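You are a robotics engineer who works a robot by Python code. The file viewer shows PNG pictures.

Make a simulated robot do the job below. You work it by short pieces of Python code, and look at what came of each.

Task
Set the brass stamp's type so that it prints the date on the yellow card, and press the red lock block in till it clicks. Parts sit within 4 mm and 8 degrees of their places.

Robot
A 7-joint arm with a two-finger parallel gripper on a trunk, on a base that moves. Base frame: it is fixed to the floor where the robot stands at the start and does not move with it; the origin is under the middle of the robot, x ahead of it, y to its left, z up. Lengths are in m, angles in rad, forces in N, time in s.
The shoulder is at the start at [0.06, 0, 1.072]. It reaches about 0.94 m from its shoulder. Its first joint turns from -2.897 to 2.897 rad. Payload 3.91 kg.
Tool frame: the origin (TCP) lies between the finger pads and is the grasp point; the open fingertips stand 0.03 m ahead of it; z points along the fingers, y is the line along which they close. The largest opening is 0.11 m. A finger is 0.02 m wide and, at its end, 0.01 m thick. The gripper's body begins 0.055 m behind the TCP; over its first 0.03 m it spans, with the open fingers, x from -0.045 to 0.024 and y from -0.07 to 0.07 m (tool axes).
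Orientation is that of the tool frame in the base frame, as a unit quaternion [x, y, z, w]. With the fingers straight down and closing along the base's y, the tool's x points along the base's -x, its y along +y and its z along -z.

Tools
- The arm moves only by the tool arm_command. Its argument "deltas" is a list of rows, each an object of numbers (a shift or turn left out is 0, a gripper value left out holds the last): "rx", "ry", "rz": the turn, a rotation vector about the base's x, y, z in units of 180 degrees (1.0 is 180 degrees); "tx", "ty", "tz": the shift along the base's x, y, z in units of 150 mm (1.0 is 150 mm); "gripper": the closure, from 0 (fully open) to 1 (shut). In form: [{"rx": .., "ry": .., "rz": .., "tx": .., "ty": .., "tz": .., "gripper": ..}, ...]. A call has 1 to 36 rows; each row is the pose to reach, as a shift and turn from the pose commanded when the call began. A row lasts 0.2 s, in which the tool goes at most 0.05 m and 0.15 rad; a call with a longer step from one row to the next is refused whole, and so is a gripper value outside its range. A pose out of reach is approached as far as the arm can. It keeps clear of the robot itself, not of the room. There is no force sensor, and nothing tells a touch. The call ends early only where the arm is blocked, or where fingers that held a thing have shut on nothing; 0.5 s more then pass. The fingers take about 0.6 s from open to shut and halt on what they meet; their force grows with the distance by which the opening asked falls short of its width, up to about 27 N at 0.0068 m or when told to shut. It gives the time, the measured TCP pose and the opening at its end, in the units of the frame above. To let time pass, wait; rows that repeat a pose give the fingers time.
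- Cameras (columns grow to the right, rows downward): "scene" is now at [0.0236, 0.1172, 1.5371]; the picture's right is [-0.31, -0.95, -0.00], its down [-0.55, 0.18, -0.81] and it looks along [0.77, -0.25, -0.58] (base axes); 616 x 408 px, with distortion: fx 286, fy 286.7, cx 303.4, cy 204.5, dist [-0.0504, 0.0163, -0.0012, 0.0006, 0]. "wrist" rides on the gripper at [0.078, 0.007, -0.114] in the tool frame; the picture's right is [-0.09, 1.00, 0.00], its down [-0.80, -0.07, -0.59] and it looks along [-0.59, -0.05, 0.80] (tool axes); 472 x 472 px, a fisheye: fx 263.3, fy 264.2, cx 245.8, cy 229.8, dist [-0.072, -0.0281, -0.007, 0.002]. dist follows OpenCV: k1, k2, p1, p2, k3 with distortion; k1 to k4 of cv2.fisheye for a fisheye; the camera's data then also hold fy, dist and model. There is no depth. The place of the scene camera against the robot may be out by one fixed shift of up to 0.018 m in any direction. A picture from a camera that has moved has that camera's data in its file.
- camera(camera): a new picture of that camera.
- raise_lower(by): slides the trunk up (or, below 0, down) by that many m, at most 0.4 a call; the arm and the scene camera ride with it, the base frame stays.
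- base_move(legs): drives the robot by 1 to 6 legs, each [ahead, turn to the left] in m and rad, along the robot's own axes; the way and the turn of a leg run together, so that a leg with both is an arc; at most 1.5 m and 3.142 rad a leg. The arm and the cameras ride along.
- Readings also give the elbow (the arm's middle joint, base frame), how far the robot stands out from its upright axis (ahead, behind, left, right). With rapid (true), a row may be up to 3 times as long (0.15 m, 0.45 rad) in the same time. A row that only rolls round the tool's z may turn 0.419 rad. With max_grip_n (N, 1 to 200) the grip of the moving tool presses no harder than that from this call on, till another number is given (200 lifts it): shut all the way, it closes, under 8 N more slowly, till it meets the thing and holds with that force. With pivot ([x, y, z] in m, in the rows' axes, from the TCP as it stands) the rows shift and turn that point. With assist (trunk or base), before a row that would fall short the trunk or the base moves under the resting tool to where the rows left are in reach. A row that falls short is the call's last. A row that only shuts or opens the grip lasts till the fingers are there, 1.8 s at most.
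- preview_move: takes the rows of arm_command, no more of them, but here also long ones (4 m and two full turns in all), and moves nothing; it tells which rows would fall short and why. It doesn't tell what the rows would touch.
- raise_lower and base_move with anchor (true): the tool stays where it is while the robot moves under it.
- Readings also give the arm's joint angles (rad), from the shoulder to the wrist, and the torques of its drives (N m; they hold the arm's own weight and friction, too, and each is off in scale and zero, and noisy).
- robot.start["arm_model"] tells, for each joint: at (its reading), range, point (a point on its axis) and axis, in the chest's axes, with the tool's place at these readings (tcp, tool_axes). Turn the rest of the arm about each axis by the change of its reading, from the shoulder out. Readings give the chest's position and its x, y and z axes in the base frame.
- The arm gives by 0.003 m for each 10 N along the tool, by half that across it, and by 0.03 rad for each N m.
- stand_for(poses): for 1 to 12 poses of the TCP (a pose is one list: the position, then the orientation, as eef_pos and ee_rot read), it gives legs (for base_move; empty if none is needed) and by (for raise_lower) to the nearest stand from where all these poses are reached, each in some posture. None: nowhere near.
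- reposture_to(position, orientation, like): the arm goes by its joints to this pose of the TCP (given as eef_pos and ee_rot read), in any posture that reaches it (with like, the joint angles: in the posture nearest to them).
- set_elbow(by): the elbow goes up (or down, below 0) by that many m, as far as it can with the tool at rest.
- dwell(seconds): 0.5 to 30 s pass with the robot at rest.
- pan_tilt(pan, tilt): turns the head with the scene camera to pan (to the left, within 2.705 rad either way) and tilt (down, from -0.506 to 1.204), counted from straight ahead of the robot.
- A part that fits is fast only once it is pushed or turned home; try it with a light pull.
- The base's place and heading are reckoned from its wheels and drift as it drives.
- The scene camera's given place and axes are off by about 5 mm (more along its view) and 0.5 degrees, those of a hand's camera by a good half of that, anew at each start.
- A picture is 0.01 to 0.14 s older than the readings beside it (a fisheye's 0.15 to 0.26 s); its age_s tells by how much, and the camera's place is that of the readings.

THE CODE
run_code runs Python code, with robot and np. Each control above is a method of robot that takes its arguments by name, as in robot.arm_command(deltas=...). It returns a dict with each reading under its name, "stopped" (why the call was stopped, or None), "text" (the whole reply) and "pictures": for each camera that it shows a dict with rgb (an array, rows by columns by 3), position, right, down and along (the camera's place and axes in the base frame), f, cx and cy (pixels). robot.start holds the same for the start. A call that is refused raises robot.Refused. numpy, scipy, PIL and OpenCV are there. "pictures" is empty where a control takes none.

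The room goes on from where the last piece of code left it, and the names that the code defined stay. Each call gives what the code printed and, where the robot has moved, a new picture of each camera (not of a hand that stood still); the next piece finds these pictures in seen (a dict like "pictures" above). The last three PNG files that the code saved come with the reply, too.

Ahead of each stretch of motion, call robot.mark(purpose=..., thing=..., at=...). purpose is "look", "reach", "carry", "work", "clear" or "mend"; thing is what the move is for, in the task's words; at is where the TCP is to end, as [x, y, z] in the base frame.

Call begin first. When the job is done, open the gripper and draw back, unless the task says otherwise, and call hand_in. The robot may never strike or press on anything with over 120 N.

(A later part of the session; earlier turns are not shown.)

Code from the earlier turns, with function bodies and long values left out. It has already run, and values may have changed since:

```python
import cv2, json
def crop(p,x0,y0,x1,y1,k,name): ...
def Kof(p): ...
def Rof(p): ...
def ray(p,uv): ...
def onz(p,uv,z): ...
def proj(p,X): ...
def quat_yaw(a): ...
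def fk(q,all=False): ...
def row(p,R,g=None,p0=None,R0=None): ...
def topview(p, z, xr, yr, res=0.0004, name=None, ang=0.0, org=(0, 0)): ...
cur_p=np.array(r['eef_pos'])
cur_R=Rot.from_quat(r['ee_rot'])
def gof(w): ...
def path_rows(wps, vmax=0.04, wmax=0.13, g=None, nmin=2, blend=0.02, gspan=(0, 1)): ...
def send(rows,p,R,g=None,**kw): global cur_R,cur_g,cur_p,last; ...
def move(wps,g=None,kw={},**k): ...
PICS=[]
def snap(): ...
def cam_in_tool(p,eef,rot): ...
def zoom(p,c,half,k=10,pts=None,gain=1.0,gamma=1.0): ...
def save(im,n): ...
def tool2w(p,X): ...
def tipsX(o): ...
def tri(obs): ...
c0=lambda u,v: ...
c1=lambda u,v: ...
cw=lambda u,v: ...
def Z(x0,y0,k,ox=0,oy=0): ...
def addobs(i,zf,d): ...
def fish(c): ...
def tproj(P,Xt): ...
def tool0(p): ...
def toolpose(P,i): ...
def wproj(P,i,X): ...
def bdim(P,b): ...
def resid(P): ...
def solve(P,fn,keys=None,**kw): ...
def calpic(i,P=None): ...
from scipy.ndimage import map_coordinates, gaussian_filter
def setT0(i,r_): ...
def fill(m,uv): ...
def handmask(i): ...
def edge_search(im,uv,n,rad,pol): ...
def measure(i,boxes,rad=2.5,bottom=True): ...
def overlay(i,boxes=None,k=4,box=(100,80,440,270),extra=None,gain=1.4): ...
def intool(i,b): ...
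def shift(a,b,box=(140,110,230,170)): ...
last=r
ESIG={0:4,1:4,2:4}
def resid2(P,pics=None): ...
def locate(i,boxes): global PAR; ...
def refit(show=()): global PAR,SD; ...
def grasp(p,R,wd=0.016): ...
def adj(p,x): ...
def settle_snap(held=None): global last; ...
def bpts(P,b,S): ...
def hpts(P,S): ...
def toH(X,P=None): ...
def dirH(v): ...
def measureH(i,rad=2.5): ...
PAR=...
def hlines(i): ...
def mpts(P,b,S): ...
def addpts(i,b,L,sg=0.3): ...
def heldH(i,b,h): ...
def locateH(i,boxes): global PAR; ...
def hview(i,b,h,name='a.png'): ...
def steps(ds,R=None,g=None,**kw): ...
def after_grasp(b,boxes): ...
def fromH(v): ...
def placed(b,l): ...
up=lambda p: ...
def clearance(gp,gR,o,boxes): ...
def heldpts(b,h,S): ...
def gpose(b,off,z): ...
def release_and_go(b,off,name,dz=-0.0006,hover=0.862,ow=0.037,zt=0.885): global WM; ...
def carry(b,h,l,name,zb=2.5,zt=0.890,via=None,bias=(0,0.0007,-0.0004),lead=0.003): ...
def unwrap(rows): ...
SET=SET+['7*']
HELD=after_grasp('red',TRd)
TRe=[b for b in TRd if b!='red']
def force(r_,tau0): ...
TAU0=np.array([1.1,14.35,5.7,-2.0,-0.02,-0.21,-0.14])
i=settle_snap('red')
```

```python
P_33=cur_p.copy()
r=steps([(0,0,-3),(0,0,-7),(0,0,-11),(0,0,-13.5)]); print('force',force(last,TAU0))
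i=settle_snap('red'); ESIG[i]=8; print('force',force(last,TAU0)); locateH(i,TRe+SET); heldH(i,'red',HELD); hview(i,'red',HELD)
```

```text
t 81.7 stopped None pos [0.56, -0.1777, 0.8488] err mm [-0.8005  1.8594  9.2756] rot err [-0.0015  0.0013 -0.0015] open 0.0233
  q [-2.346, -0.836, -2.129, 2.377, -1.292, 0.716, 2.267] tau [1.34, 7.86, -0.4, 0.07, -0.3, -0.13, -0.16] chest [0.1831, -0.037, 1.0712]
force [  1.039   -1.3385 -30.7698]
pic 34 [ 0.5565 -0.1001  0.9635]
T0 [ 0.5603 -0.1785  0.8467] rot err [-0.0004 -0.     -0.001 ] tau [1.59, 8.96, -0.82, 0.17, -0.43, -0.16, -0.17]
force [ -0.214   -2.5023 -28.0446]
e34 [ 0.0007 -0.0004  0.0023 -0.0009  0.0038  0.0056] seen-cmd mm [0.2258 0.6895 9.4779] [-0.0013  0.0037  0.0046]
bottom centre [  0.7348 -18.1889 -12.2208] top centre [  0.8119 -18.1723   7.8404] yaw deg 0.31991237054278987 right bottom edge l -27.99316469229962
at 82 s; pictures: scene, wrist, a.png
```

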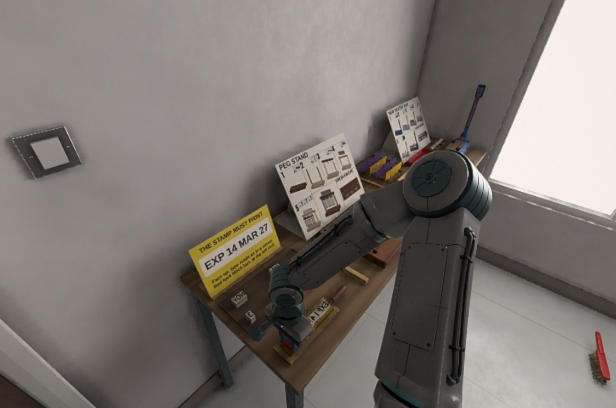

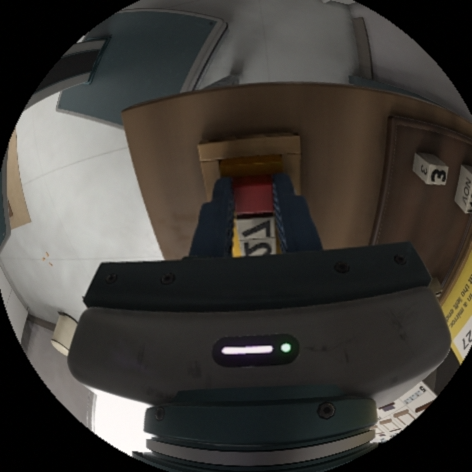

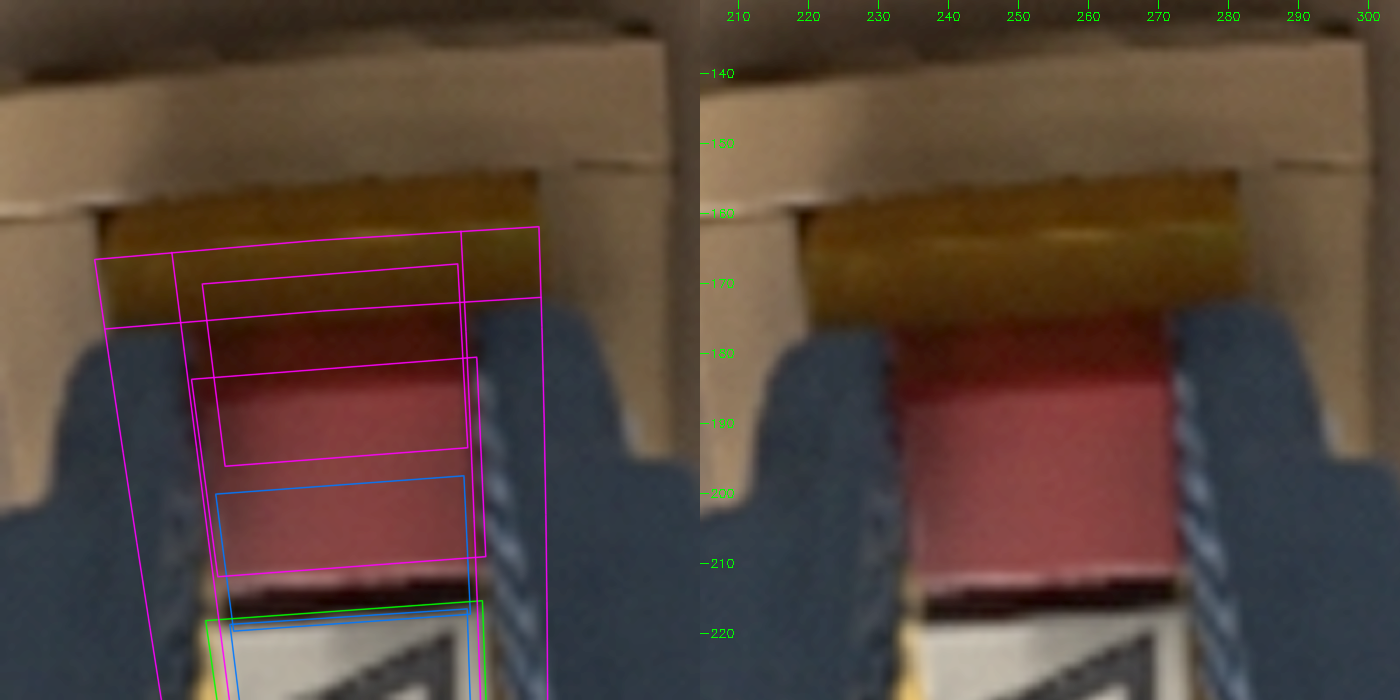

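```python
r=steps([(0,0,5),(0,0,9.0)]); print('force',force(last,TAU0))
r=steps([(0,0,0),(0,0,0)],g=1.0,max_grip_n=2); print('force',force(last,TAU0))
pa=snap(); ia=len(PICS)-1; setT0(ia,last); pa['held']='red'
locateH(ia,TRe+SET); heldH(ia,'red',HELD); hview(ia,'red',HELD)
```

```text
t 82.8 stopped None pos [0.5602, -0.1778, 0.8488] err mm [-0.6005  1.7594  0.2756] rot err [ 0.0013  0.0015 -0.0028] open 0.023
  q [-2.34, -0.833, -2.124, 2.381, -1.288, 0.716, 2.267] tau [1.02, 13.59, 4.73, -2.73, -0.16, -0.15, -0.25] chest [0.1843, -0.037, 1.0702]
force [ 2.021  -1.1274 -5.4027]
t 83.5 stopped None pos [0.56, -0.1782, 0.849] err mm [-0.8005  1.3594  0.4756] rot err [ 0.0013  0.0015 -0.0028] open 0.0238
  q [-2.339, -0.833, -2.124, 2.381, -1.286, 0.714, 2.264] tau [1.65, 14.27, 3.85, -2.04, -0.27, 0.23, -0.19] chest [0.1848, -0.037, 1.0707]
force [-0.6133 -2.6334 -3.7402]
pic 35 [ 0.5565 -0.1     0.9625]
e35 [ 0.0005  0.      0.0002 -0.      0.0004  0.001 ] seen-cmd mm [-0.4995  1.2067  0.5218] [ 0.001   0.0011 -0.0024]
bottom centre [  0.1935 -17.5016 -12.1801] top centre [  0.2122 -17.5248   7.8813] yaw deg -0.07762168331637335 right bottom edge l -27.306049130843935
at 83 s; pictures: scene, wrist, a.png
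```

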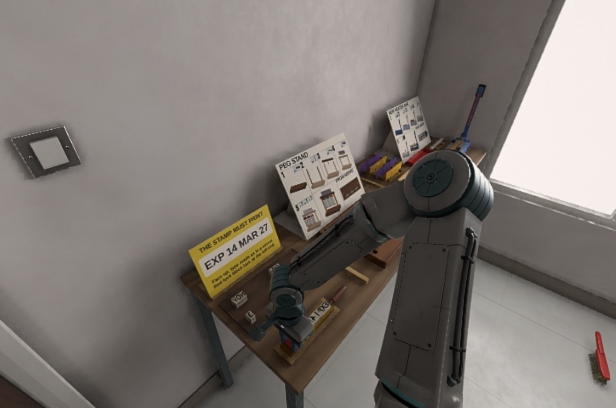

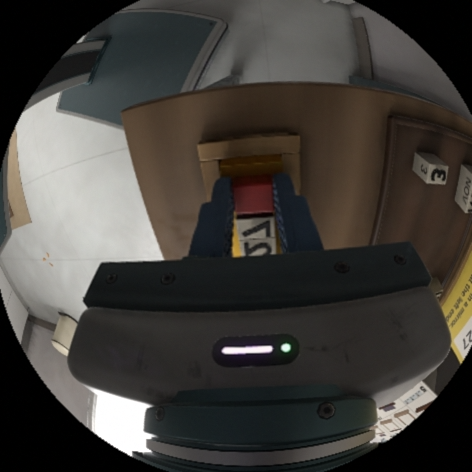

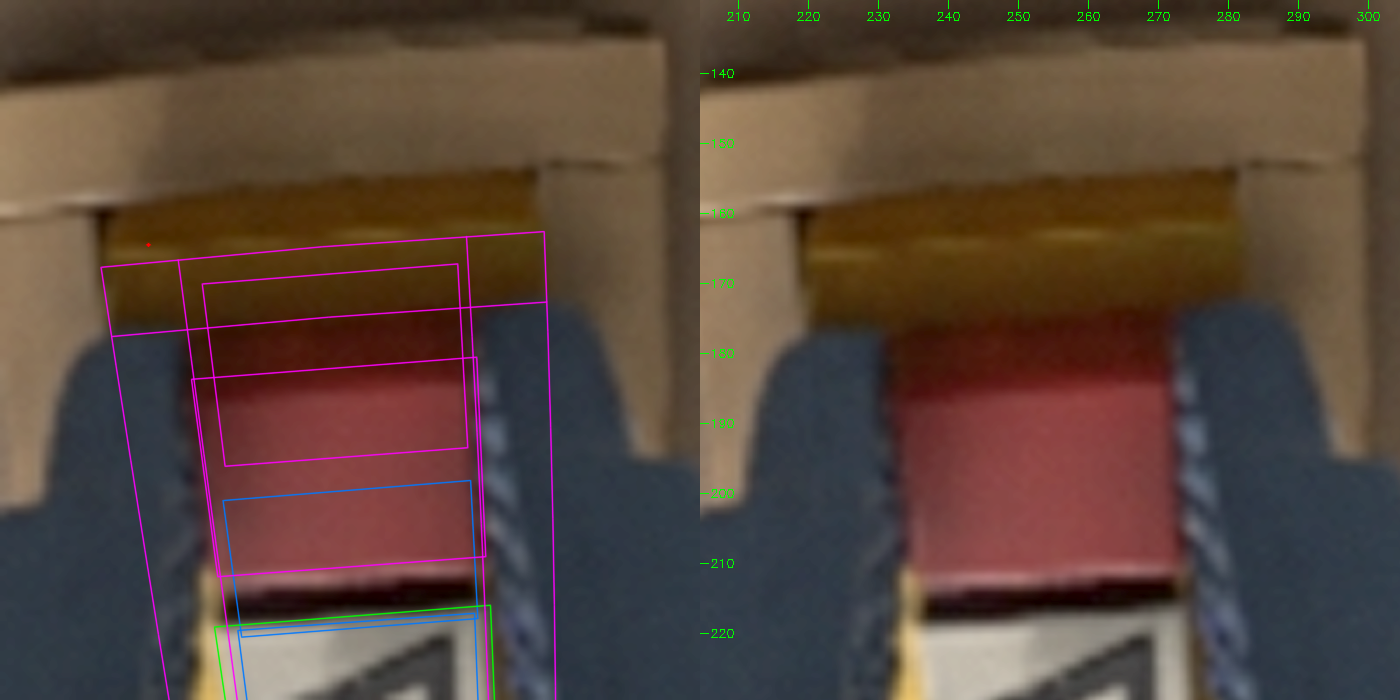

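```python
r=steps([(0,0.3,1.5),(0,0.4,3),(0,0.4,4.5)]); print('force',force(last,TAU0))
i=settle_snap('red'); ESIG[i]=3; print('force',force(last,TAU0)); locateH(i,TRe+SET); heldH(i,'red',HELD)
save(np.hstack([zoom(PICS[j],(255,190),40,7,gain=1.5,gamma=.8) for j in (35,i,33)]),'a.png')
def prof(j):
    a=PICS[j]['rgb'].astype(float); vs=np.arange(145,235,0.25); out=[]
    P_=np.mean([[map_coordinates(a[...,c],[vs-0.065*(u-254),np.full_like(vs,u)],order=1) for c in range(3)] for u in range(246,264)],0)
    g=np.gradient(gaussian_filter(P_[0],2)); f=lambda lo,hi,sg:vs[(vs>lo)&(vs<hi)][np.argmax(sg*g[(vs>lo)&(vs<hi)])]
    gb=np.gradient(gaussian_filter(P_[2],2)); m=(vs>148)&(vs<160)
    print(j,'cradle edge',vs[m][np.argmin(gb[m])],'red top near',f(178,190,1),'red far',f(207,216,-1),'7 edge',f(210,221,1))
for j in(29,30,31,33,34,35,i): prof(j)
```

```text
t 84.3 stopped None pos [0.5605, -0.1776, 0.8507] err mm [-0.2518  1.5623 -2.3244] rot err [ 0.0027  0.003  -0.0028] open 0.0238
  q [-2.334, -0.829, -2.117, 2.381, -1.276, 0.717, 2.257] tau [1.21, 15.62, 6.71, -1.91, 0.02, -0.17, -0.21] chest [0.1848, -0.0372, 1.0707]
force [-1.3278  0.2845  6.4127]
pic 36 [ 0.5572 -0.1     0.9658]
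T0 [ 0.5601 -0.1783  0.8519] rot err [ 0.0014  0.0018 -0.0029] tau [0.36, 14.84, 6.15, -1.88, -0.06, -0.21, -0.19]
force [-0.1327  1.0256  2.2645]
e36 [ 0.0002 -0.0006  0.     -0.0008  0.0013  0.0011] seen-cmd mm [-0.4435  0.3369 -1.0691] [ 0.0006  0.0031 -0.0018]
bottom centre [  0.0523 -17.9814  -9.2707] top centre [  0.1133 -18.0001  10.7906] yaw deg -0.04476274295699975 right bottom edge l -27.785811381428324
29 cradle edge 154.25 red top near 183.75 red far 211.0 7 edge 216.0
30 cradle edge 154.25 red top near 183.75 red far 211.25 7 edge 216.0
31 cradle edge 153.25 red top near 183.75 red far 211.25 7 edge 214.25
33 cradle edge 152.0 red top near 184.0 red far 211.0 7 edge 213.75
34 cradle edge 155.25 red top near 185.25 red far 213.0 7 edge 218.0
35 cradle edge 155.0 red top near 185.25 red far 213.0 7 edge 217.75
36 cradle edge 152.75 red top near 185.0 red far 212.25 7 edge 217.25
at 85 s; pictures: scene, wrist, a.png
```

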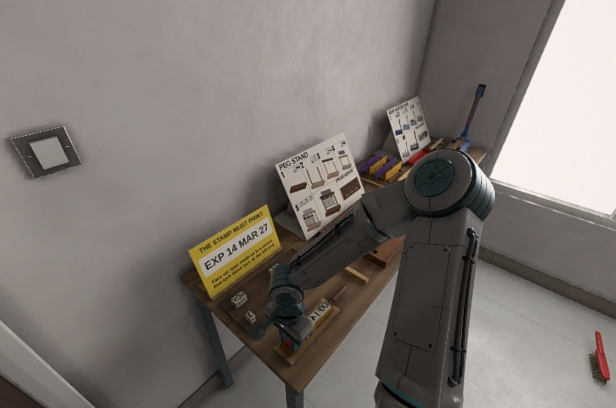

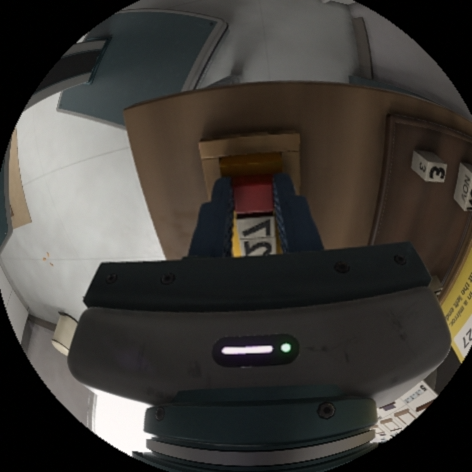

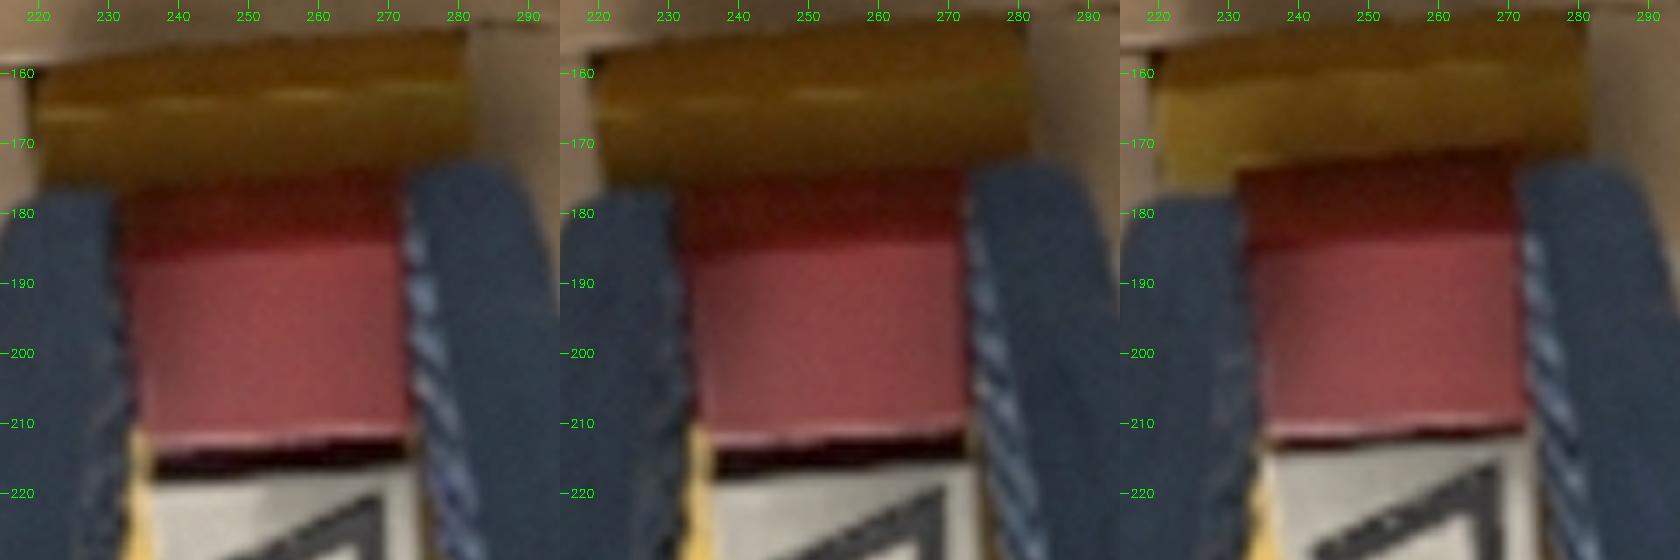

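```python
r=steps([(0,-0.2,-2.5),(0,-0.4,-4.6)]); print('force',force(last,TAU0))
tp=np.array([0.555,-0.27,0.94])
robot.mark(purpose="clear",thing='red lock block',at=[float(v) for v in tp])
r=steps([(0,0,0)],g=gof(0.045),max_grip_n=200)
r=move([(cur_p+[0,0,0.04],cur_R),(tp,cur_R)],g=0.0,gspan=(0.2,1))
i=settle_snap(); locateH(i,TRe+SET); save(overlay(i,k=3,box=(60,0,460,280),extra=hlines(i)),'a.png')
topview(calpic(i),0.830,(-0.045,0.045),(-0.21,0.03),0.0002,'b.png',ang=PAR['H'][2],org=PAR['H'][:2]);
```

```text
t 85.5 stopped None pos [0.5605, -0.1789, 0.8487] err mm [-0.3005  0.6594  0.2756] rot err [ 0.0013  0.0015 -0.0028] open 0.0239
  q [-2.34, -0.833, -2.124, 2.379, -1.288, 0.716, 2.265] tau [0.87, 14.0, 4.68, -1.4, 0.07, -0.25, -0.19] chest [0.1844, -0.0373, 1.0716]
force [-0.8118 -0.0582 -2.6166]
t 86.1 stopped None pos [0.5593, -0.1784, 0.8478] err mm [-1.5005  1.1594 -0.6244] rot err [ 0.0013  0.0015 -0.0028] open 0.045
  q [-2.342, -0.834, -2.128, 2.379, -1.292, 0.714, 2.269] tau [0.98, 14.27, 5.34, -1.7, -0.05, -0.18, -0.13] chest [0.1846, -0.0374, 1.0714]
t 87.7 stopped None pos [0.5551, -0.2698, 0.9394] err mm [ 0.1  0.2 -0.6] rot err [ 0.0002 -0.0028 -0.0015] open 0.1098
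  q [-1.958, -0.747, -1.862, 2.248, -0.967, 0.909, 1.759] tau [0.25, 13.02, 6.55, -3.25, -0.11, -0.11, -0.09] chest [0.1846, -0.0374, 1.0714]
pic 37 [ 0.5503 -0.191   1.0528]
T0 [ 0.5541 -0.2694  0.9394] rot err [-0.0006 -0.0006 -0.002 ] tau [0.99, 13.31, 5.87, -3.63, -0.03, -0.17, -0.17]
e37 [-0.0002 -0.0001 -0.0001  0.0004 -0.0013 -0.0008] seen-cmd mm [-1.0963  0.5345 -0.6822] [-0.0002 -0.002  -0.0028]
at 88 s; pictures: scene, wrist, a.png, b.png
```

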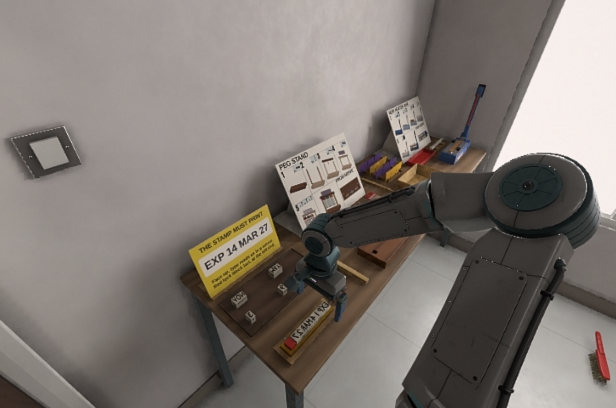

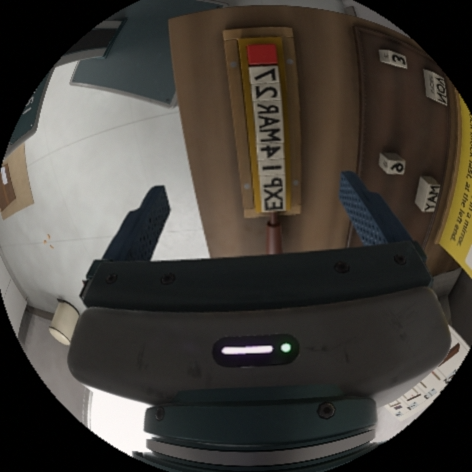

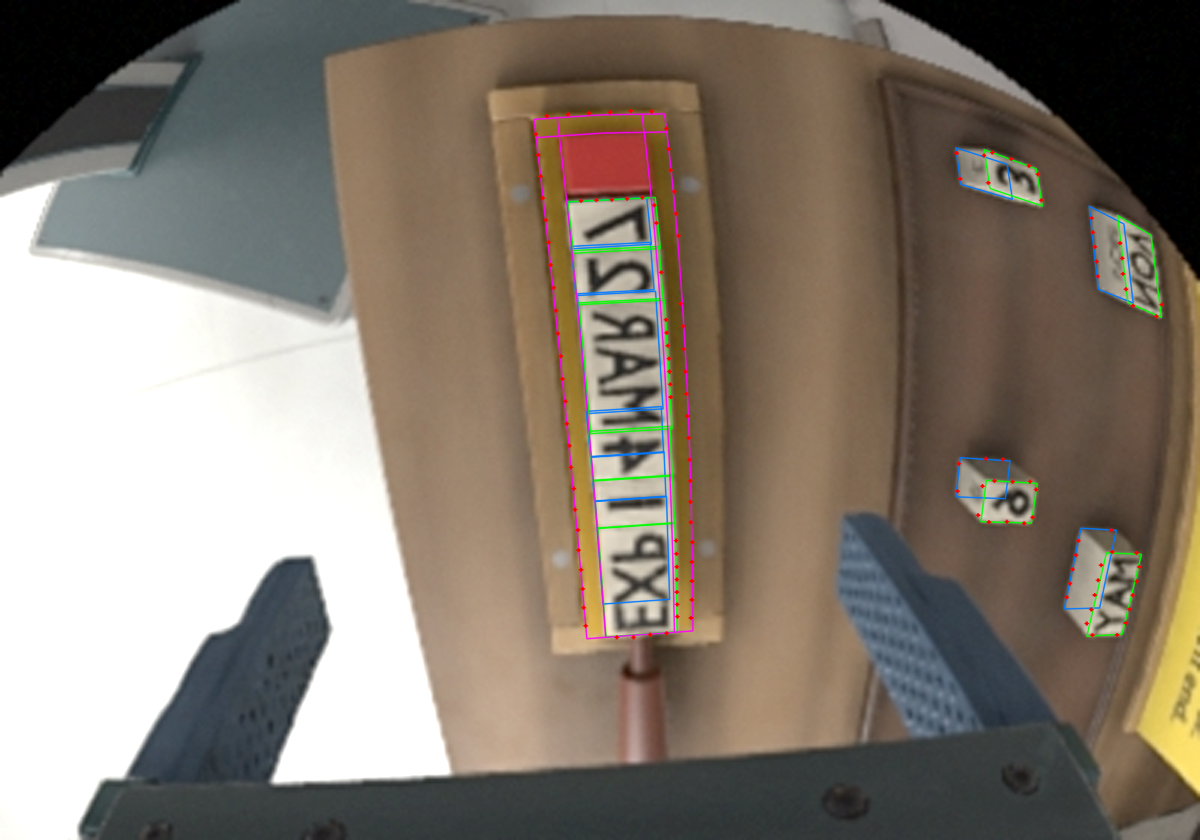

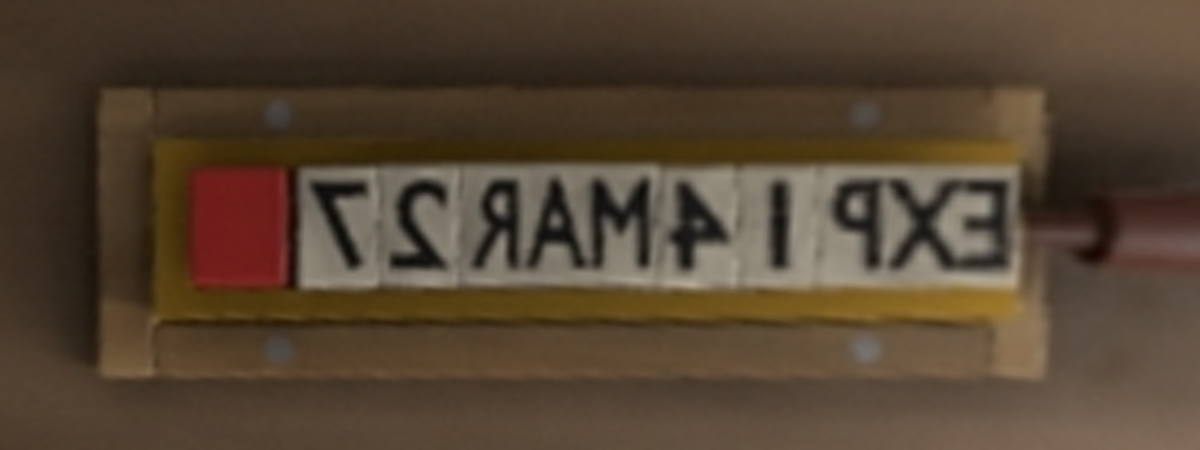

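```python
def face(i,b,su):
    L,T=np.meshgrid(np.linspace(-su*1.3,su*1.3,260),np.linspace(1.15,-.15,350))
    uv=wproj(PAR,i,bpts(PAR,b,np.c_[np.full(L.size,su),L.ravel(),T.ravel()])).reshape(350,260,2).astype(np.float32)
    im=cv2.remap(PICS[i]['rgb'],uv[...,0],uv[...,1],cv2.INTER_CUBIC).astype(float); m=np.median(im[60:170,50:210])
    return np.clip((im-m)/m*300+160,0,255).astype(np.uint8)
save(np.hstack([face(0,'1',-1),face(10,'1*',1),face(26,'1*',1),face(14,'1*',1),face(14,'7',-1)]),'a.png')
```

```text
at 88 s; pictures: a.png
```

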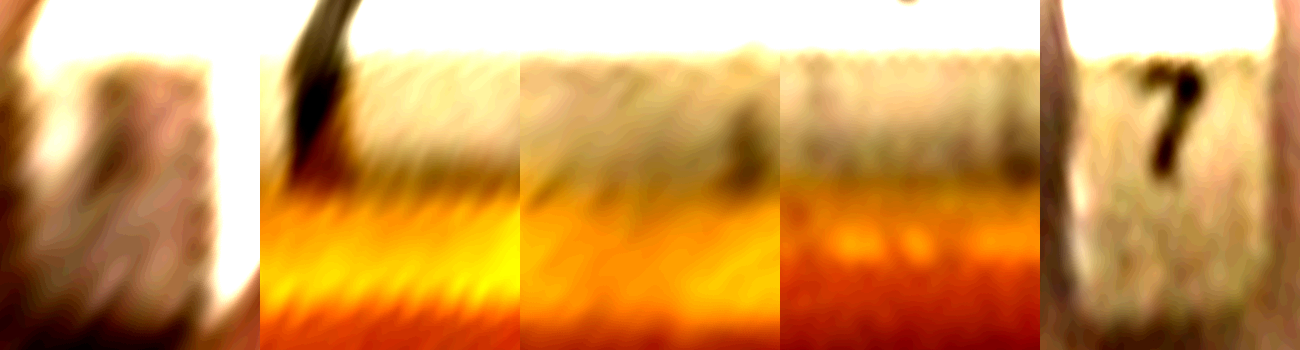

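Request:
hand_in()

```text
Handed in.
```

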